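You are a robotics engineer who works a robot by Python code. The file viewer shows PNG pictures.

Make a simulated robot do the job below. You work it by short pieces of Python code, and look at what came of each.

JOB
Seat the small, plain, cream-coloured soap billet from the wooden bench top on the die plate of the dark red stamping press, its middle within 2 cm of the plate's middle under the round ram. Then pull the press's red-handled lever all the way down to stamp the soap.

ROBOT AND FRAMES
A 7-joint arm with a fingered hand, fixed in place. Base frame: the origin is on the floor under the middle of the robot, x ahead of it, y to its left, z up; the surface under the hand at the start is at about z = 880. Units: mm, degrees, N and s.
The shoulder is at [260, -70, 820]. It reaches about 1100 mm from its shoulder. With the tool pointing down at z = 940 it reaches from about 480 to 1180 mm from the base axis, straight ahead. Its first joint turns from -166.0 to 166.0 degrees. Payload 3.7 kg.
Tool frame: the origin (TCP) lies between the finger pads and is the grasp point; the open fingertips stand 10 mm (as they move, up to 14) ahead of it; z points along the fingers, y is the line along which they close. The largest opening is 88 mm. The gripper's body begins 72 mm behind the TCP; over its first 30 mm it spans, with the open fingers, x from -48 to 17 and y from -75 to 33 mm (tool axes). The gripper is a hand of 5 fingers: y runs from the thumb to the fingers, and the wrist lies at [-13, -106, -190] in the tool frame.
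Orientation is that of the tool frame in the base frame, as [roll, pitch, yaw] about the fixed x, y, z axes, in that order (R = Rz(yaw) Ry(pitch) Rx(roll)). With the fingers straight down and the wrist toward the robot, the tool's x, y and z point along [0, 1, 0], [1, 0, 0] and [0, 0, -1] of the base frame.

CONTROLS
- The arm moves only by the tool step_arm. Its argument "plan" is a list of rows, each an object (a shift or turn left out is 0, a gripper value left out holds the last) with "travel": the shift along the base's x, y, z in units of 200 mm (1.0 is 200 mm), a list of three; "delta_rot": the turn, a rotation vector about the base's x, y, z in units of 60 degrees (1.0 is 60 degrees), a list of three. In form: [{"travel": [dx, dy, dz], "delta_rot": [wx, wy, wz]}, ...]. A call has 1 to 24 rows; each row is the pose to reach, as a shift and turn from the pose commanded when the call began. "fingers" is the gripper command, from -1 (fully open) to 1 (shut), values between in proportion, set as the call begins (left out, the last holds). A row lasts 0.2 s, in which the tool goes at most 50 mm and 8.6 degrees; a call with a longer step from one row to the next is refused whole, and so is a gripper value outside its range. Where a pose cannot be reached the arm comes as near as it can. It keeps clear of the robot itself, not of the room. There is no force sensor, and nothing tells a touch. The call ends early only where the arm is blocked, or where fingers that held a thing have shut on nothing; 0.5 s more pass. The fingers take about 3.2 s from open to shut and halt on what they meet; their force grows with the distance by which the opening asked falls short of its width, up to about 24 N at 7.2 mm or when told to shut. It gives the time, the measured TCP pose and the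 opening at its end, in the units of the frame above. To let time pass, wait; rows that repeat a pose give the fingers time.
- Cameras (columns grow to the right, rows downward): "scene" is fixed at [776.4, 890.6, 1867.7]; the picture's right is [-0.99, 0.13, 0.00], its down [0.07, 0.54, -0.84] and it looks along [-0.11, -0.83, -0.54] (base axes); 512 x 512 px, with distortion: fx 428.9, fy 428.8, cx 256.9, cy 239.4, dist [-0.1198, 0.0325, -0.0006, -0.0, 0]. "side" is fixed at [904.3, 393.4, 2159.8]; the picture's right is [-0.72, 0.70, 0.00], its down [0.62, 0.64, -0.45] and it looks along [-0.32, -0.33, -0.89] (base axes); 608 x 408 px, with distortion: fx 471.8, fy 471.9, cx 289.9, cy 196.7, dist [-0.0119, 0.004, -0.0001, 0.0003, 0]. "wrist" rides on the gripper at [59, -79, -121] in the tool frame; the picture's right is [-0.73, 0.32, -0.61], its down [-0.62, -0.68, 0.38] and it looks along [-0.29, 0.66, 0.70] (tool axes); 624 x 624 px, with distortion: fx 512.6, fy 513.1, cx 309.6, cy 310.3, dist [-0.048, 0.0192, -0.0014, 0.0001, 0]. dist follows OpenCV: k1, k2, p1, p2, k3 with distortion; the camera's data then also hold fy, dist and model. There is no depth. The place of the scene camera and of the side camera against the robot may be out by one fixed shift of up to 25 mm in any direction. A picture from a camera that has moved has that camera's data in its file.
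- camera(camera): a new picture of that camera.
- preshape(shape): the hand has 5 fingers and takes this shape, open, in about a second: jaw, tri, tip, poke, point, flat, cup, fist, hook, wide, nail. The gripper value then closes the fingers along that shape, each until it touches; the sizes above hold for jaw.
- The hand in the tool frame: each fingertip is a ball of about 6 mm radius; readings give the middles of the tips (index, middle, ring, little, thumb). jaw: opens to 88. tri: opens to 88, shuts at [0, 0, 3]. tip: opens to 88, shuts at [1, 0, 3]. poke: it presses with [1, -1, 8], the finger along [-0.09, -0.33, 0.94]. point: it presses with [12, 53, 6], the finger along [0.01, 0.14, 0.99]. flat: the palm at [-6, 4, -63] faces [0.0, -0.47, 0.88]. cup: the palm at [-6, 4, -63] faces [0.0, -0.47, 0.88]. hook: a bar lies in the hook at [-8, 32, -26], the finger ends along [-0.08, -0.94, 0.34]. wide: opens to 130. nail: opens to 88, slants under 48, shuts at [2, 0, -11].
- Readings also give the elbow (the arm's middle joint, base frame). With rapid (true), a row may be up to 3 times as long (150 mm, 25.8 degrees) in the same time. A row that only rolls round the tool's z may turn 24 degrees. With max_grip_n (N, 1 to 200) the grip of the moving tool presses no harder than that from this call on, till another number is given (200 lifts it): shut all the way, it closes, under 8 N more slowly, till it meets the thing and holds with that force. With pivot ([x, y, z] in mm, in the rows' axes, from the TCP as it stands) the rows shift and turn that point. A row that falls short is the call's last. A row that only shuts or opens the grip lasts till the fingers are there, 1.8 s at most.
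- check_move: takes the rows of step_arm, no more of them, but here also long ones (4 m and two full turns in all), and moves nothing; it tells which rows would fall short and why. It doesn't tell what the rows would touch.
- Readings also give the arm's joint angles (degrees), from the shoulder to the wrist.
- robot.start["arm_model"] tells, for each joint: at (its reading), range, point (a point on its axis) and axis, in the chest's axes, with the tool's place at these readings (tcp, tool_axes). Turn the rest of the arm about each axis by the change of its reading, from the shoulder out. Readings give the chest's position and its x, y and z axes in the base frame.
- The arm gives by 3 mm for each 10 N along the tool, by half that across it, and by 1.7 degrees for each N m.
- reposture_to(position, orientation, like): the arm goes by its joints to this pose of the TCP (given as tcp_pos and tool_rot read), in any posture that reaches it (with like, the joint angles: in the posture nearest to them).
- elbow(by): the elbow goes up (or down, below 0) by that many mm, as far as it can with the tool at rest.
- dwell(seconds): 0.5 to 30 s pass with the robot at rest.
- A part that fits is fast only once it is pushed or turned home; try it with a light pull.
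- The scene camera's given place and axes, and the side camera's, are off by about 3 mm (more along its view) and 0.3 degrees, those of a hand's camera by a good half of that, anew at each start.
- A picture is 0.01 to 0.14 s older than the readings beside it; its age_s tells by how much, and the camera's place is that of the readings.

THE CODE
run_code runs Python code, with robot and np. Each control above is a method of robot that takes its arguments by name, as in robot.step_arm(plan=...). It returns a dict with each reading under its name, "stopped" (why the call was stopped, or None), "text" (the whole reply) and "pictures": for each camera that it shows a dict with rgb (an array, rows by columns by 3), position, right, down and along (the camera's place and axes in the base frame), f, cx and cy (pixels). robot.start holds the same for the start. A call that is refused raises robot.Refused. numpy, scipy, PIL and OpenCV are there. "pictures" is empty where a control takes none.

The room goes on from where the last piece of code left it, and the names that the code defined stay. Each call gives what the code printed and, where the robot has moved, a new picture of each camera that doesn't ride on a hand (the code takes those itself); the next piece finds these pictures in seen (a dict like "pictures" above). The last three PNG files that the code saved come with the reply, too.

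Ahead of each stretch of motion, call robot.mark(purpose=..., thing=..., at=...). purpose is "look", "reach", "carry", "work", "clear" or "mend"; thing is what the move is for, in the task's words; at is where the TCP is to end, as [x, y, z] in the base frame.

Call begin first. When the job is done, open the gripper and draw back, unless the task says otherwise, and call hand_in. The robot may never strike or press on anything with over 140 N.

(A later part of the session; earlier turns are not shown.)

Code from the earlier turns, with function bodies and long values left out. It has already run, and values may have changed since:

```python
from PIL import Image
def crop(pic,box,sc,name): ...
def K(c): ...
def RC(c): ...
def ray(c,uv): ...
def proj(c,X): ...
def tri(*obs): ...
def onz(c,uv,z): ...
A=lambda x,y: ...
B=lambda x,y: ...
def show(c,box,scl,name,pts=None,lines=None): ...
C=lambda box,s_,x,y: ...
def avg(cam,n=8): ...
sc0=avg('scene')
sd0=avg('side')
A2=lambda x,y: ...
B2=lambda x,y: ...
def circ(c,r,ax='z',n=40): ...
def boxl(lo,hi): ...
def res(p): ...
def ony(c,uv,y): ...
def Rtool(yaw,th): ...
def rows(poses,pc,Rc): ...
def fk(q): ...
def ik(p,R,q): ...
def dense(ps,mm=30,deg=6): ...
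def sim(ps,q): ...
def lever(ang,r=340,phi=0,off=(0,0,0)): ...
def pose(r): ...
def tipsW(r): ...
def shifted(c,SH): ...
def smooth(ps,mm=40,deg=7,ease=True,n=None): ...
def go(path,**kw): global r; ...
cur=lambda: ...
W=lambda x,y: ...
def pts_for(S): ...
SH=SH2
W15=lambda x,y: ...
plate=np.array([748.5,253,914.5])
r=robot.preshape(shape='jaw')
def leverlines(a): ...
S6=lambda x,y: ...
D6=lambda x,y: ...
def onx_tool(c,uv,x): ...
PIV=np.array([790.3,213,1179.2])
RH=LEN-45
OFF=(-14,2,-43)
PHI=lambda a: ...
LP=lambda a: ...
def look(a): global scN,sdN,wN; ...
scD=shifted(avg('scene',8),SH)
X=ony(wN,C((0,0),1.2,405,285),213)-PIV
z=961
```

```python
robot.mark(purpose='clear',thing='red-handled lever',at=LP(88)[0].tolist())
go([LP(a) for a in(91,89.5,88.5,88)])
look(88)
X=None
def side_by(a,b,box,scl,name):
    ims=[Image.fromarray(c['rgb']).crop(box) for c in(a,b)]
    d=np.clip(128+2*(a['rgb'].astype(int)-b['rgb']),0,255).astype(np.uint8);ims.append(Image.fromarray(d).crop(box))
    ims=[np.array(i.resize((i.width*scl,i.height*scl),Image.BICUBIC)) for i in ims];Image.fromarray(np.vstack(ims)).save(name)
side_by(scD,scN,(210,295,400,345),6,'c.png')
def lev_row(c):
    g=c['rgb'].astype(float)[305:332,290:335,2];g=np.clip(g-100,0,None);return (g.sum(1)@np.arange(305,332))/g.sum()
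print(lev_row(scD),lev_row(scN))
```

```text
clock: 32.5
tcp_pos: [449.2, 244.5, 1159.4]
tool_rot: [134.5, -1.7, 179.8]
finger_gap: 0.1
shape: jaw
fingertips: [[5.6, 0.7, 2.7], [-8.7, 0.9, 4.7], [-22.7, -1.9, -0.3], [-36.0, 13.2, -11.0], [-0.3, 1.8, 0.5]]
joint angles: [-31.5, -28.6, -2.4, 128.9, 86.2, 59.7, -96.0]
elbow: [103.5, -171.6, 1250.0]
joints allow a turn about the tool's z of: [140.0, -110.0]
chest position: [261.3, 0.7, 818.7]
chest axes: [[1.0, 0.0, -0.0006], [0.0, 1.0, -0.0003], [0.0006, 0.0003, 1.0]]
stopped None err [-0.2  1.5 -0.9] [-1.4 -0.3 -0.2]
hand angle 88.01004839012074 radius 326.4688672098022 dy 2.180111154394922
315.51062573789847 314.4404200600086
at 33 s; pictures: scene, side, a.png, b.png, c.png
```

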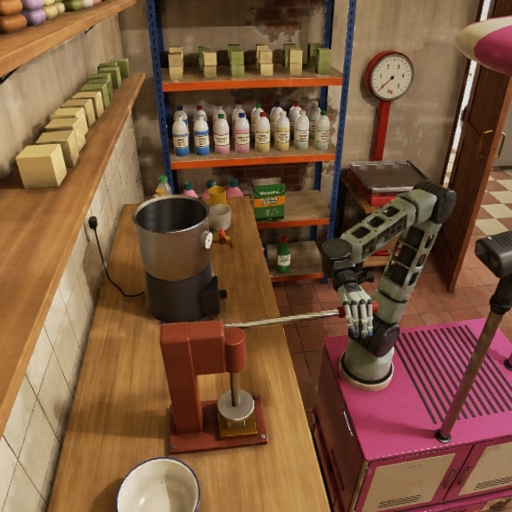

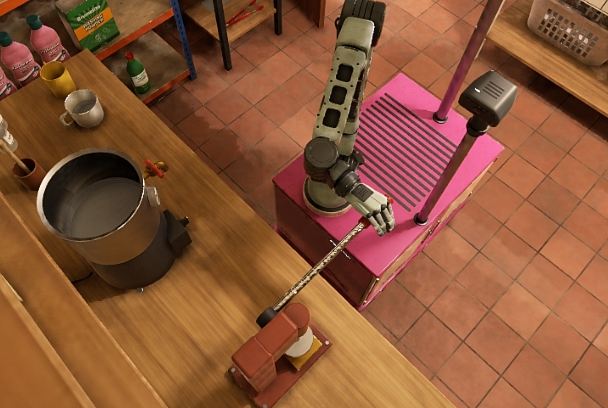

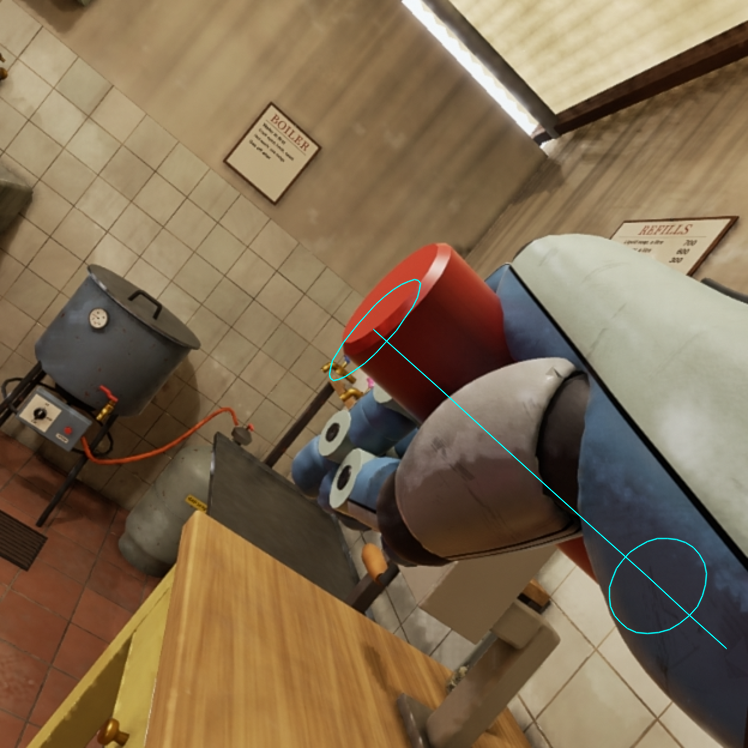

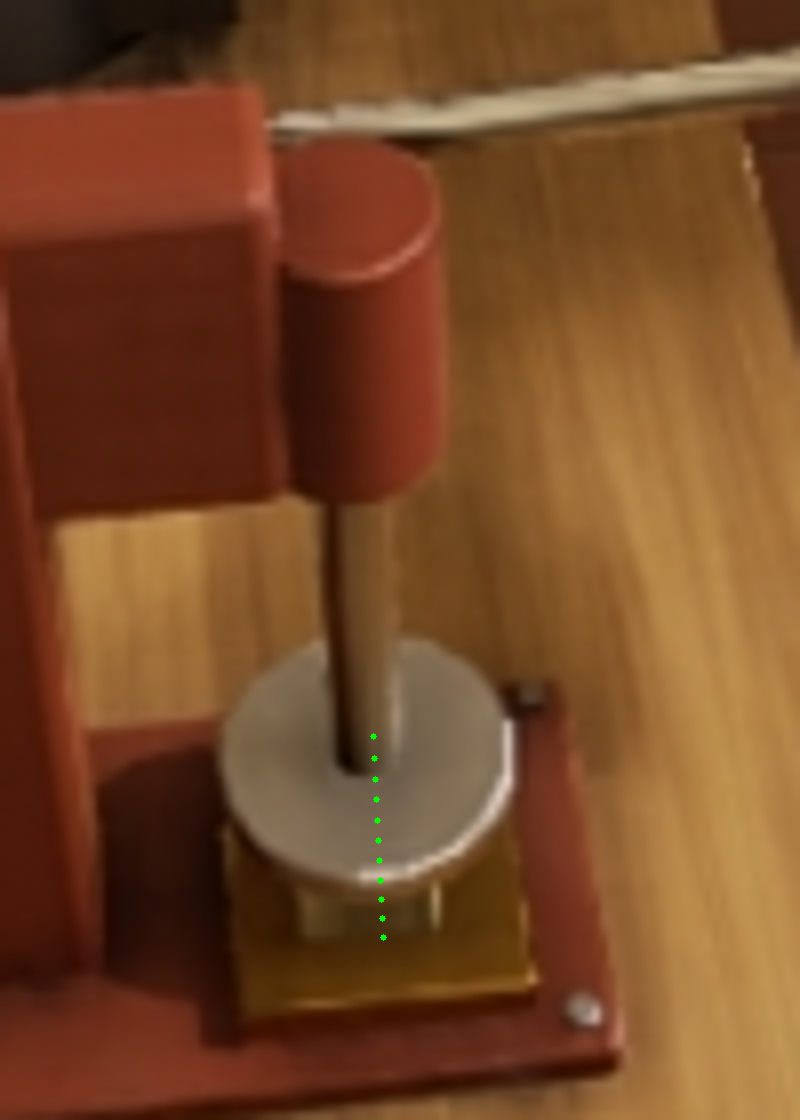

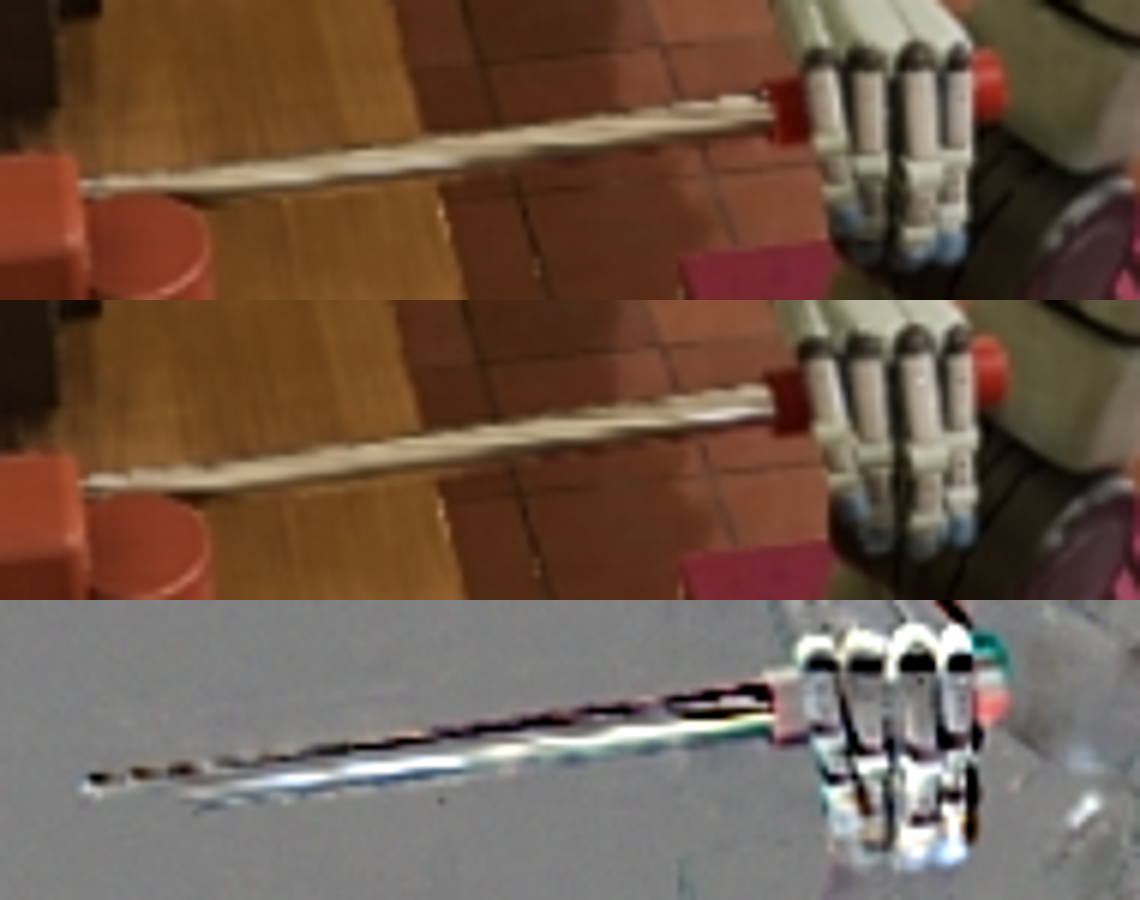

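```python
scE=scN
robot.mark(purpose='clear',thing='red-handled lever',at=LP(85)[0].tolist())
go([cur()],fingers=-0.3)
go([LP(a) for a in(87.3,86.2,85)])
look(85)
side_by(scE,scN,(210,295,400,345),6,'c.png')
print(lev_row(scD),lev_row(scE),lev_row(scN))
```

```text
clock: 34.2
tcp_pos: [450.6, 241.6, 1160.5]
tool_rot: [133.3, -1.6, 180.0]
finger_gap: 57.5
shape: jaw
fingertips: [[5.6, 34.8, 3.1], [-8.1, 34.5, 3.5], [-23.2, 34.6, 0.5], [-36.8, 40.7, -13.1], [0.0, -35.3, 2.9]]
joint angles: [-31.7, -28.8, -3.1, 129.4, 87.2, 60.3, -97.1]
elbow: [100.3, -168.8, 1248.9]
joints allow a turn about the tool's z of: [140.0, -110.0]
chest position: [261.0, 0.5, 820.0]
chest axes: [[1.0, 0.0, -0.0006], [0.0, 1.0, 0.0004], [0.0006, -0.0004, 1.0]]
stopped None err [ 1.2 -1.4  0.2] [-0.2 -0.4  0. ]
clock: 35.1
tcp_pos: [450.1, 242.1, 1177.7]
tool_rot: [133.0, -4.4, -179.8]
finger_gap: 57.5
shape: jaw
fingertips: [[5.6, 34.8, 3.1], [-8.1, 34.5, 3.5], [-23.2, 34.6, 0.5], [-35.7, 37.5, -10.6], [0.0, -35.3, 2.9]]
joint angles: [-31.7, -28.6, -3.3, 127.3, 86.3, 61.2, -92.3]
elbow: [102.4, -167.4, 1248.8]
joints allow a turn about the tool's z of: [150.0, -110.0]
chest position: [261.0, 0.7, 820.0]
chest axes: [[1.0, 0.0, -0.0006], [0.0, 1.0, 0.0003], [0.0006, -0.0003, 1.0]]
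stopped None err [ 1.2 -1.2 -0.7] [-0.4 -0.6  0.2]
hand angle 85.03560840308627 radius 324.9934301902766 dy -0.9270588977778971
315.51062573789847 314.4404200600086 311.00725833058397
at 35 s; pictures: scene, side, a.png, b.png, c.png
```

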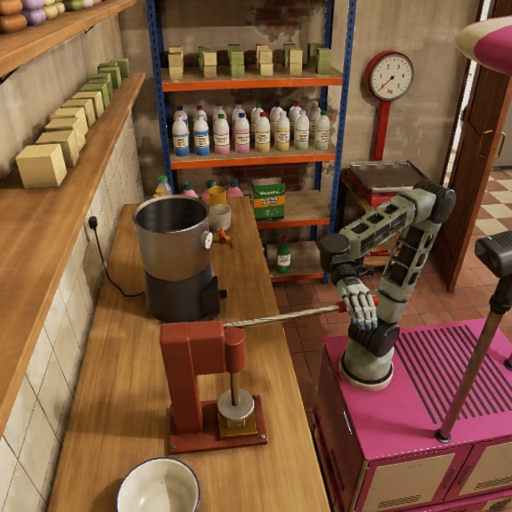

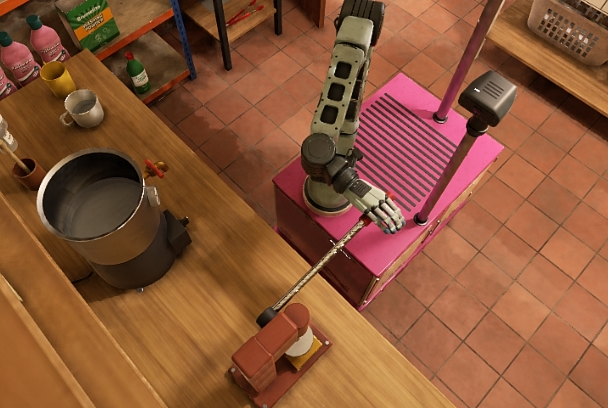

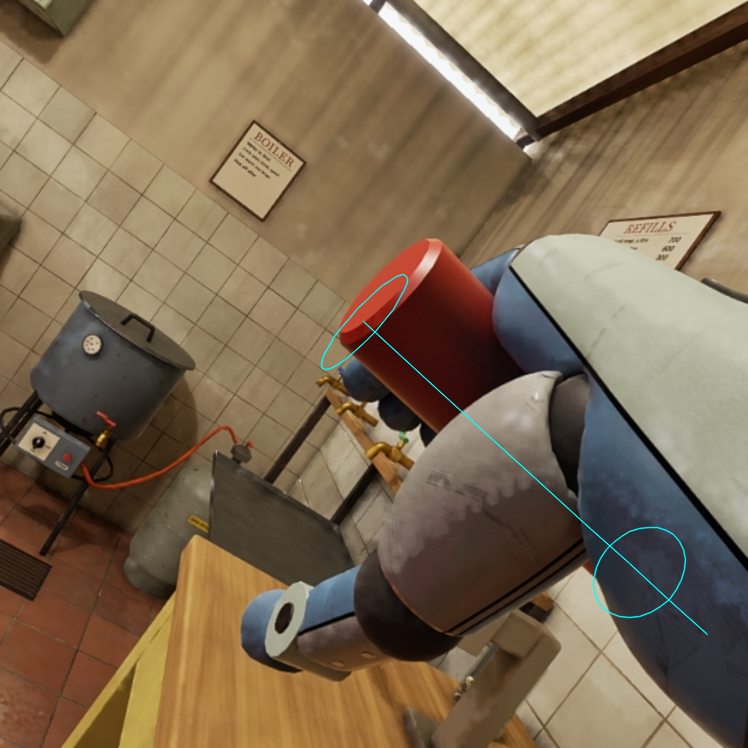

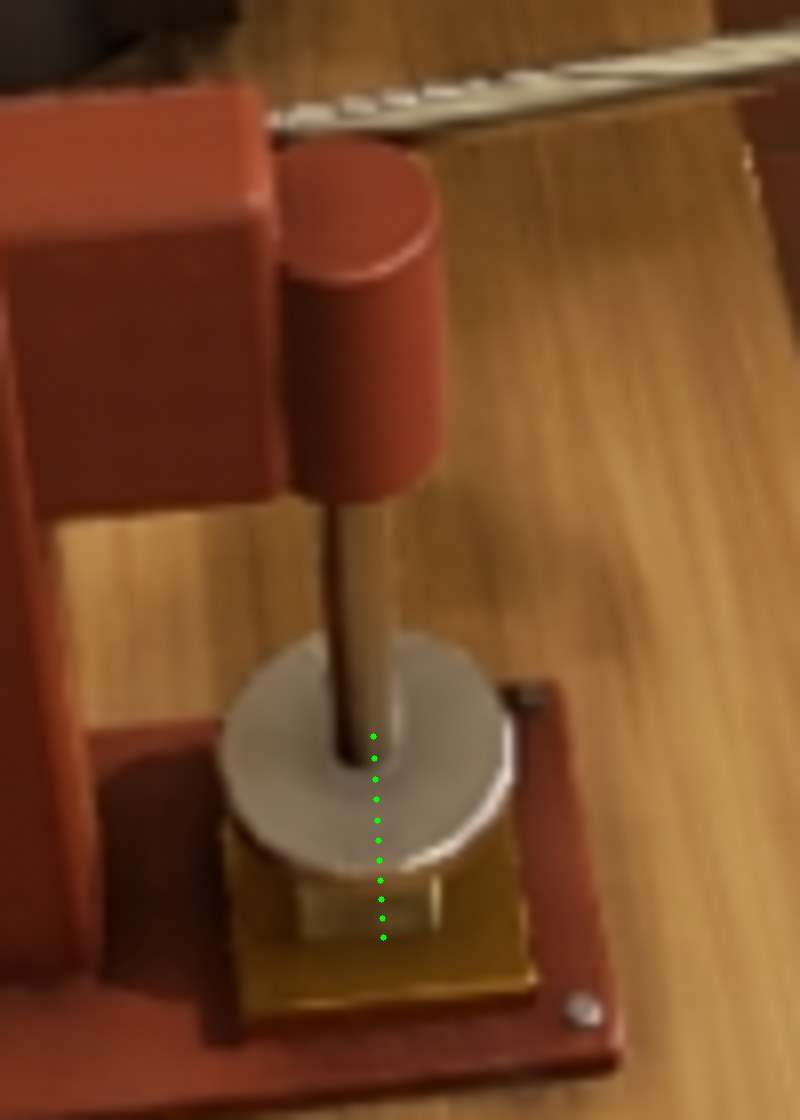

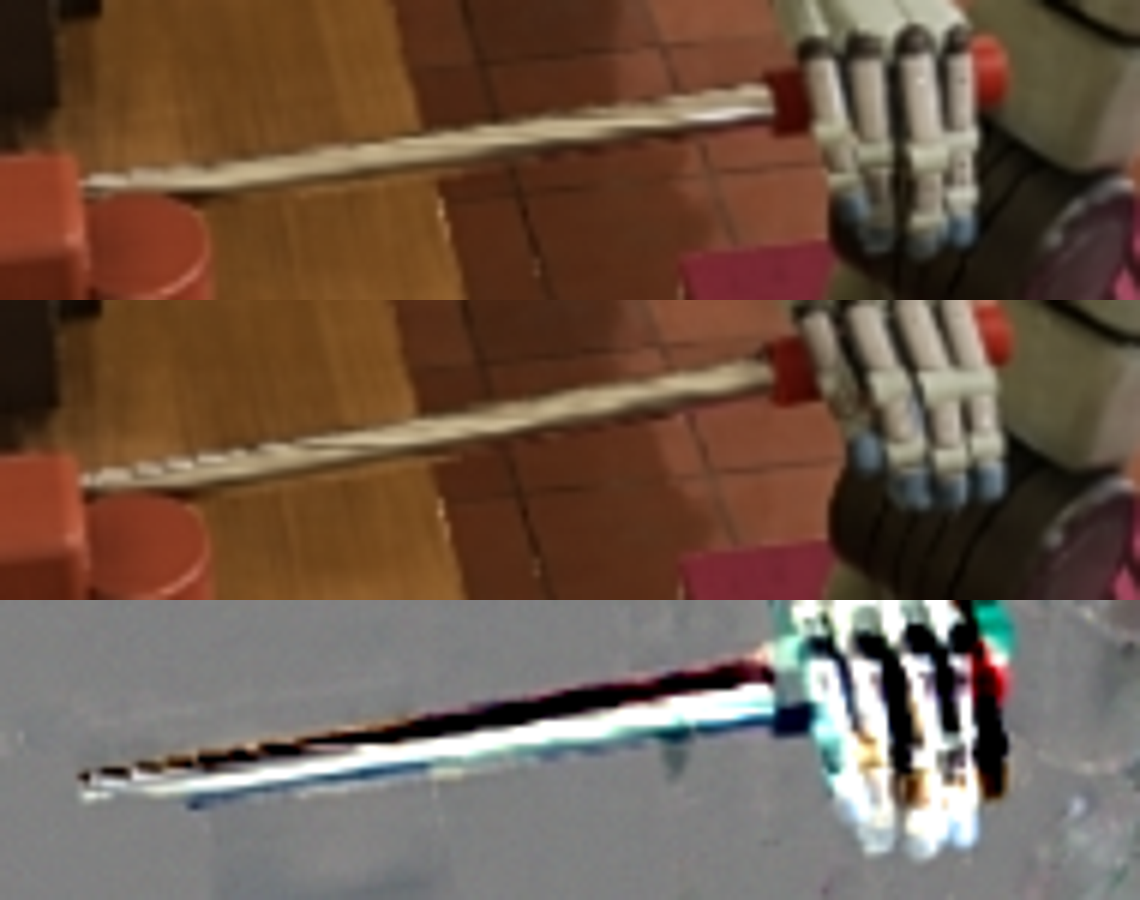

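```python
pE,RE=LP(25);zE=RE[:,2]
endp=pE-85*zE+[0,-45,0]
robot.mark(purpose='clear',thing='red-handled lever',at=endp.tolist())
path=[LP(a) for a in(83,79.5,75,70,65,60,55,50,45,40,35.5,31.5,28.5,26.5,25.2)]+[(pE-10*zE,RE),(pE-30*zE,RE),(pE-56*zE+[0,-3,0],RE),(pE-76*zE+[0,-17,0],RE),(pE-83*zE+[0,-35,0],RE),(endp,RE)]
ck=robot.check_move(plan=rows(path,*cur()));print(ck['text']);assert 'every row is in reach' in ck['text']
go(path,fingers=-1)
scF=shifted(avg('scene',8),SH);sdF=shifted(avg('side',8),SH)
show(scF,(205,380,270,445),14,'a.png')
show(scF,(205,380,270,445),14,'b.png',None,boxl(plate-[20.5,31,0],plate+[20.5,31,32])+boxl(plate-[45,55,0],plate+[45,55,0]))
d=lambda a,b:np.clip(128+2*(a['rgb'].astype(int)-b['rgb']),0,255).astype(np.uint8)
im=np.zeros((512,1120,3),np.uint8);im[:,:512]=d(scF,sc0);im[:408,512:]=d(sdF,sd0);Image.fromarray(im).save('c.png')
```

```text
every row is in reach
fingertips at the last pose, as now bent (base frame): [[690.0, 153.0, 1512.0], [696.0, 153.0, 1499.0], [703.0, 150.0, 1487.0], [716.0, 143.0, 1479.0], [639.0, 115.0, 1482.0]]
clock: 39.7
tcp_pos: [665.9, 131.1, 1497.3]
tool_rot: [123.0, -64.7, -180.0]
finger_gap: 86.0
shape: jaw
fingertips: [[5.1, 49.7, 2.0], [-9.3, 49.5, 3.1], [-23.1, 51.5, -0.6], [-37.0, 48.2, -16.3], [-0.1, -50.0, 1.0]]
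joint angles: [-16.1, 2.8, -19.8, 63.1, 92.4, 88.9, -1.0]
elbow: [327.8, -68.5, 1284.6]
joints allow a turn about the tool's z of: [60.0, -110.0]
chest position: [261.3, 0.7, 819.9]
chest axes: [[1.0, 0.0001, -0.001], [-0.0001, 1.0, 0.0003], [0.001, -0.0003, 1.0]]
stopped None err [ 0.1 -0.6  1. ] [ 0.  -0.3  0. ]
at 40 s; pictures: scene, side, a.png, b.png, c.png
```

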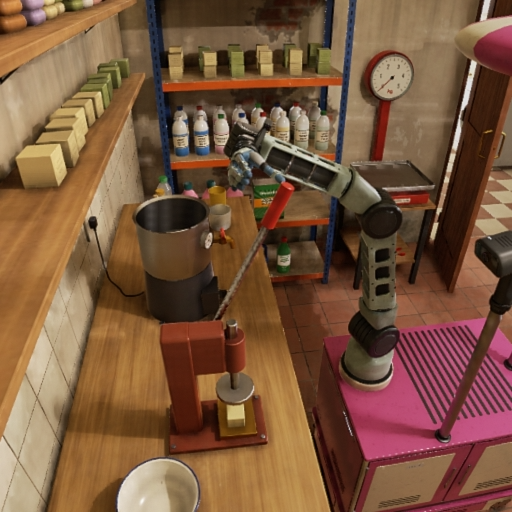

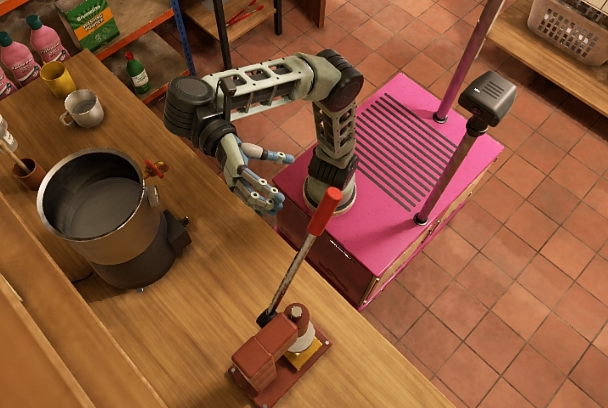

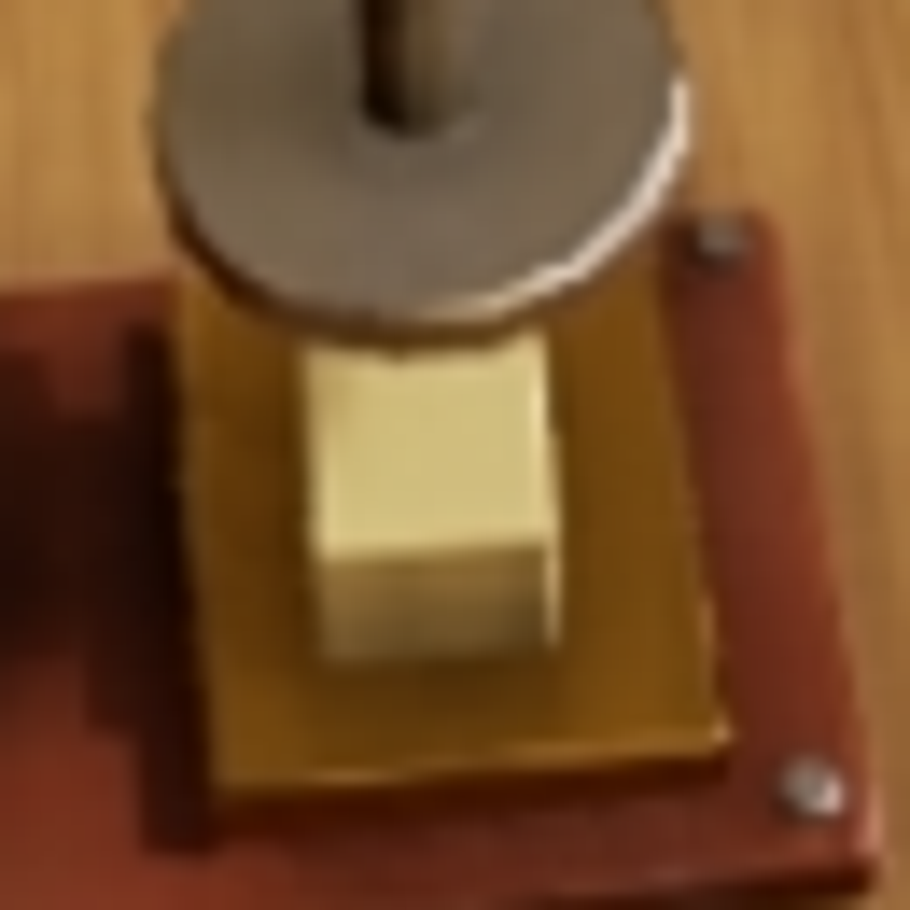

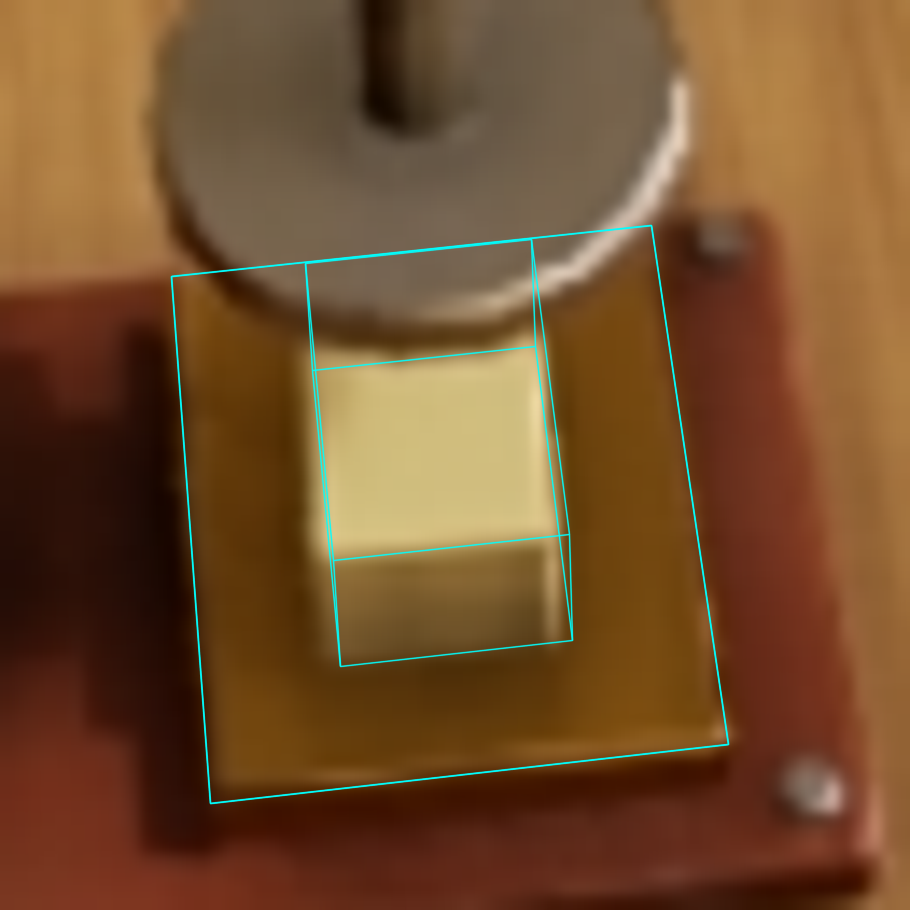

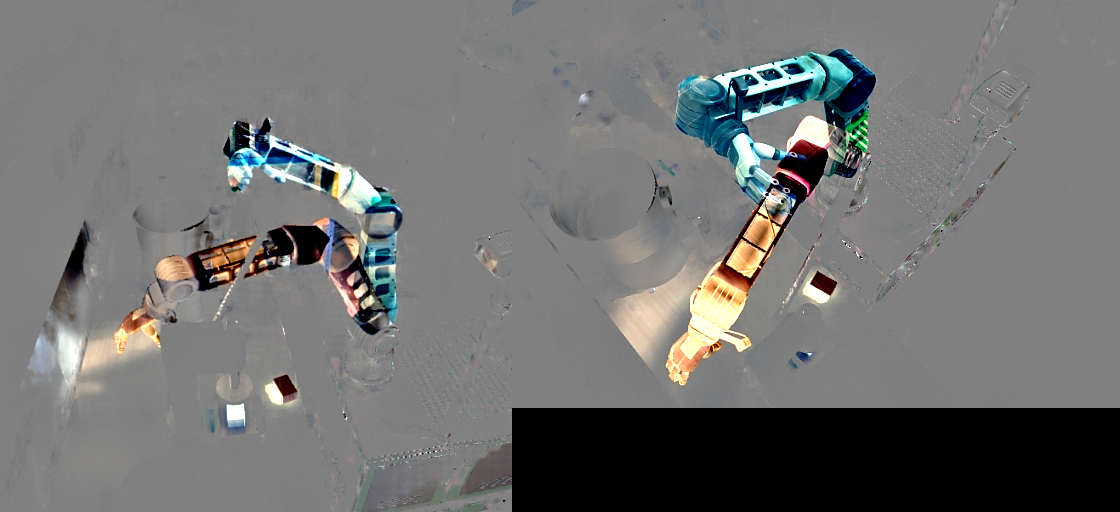

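Request:
hand_in()

```text
Handed in.
```

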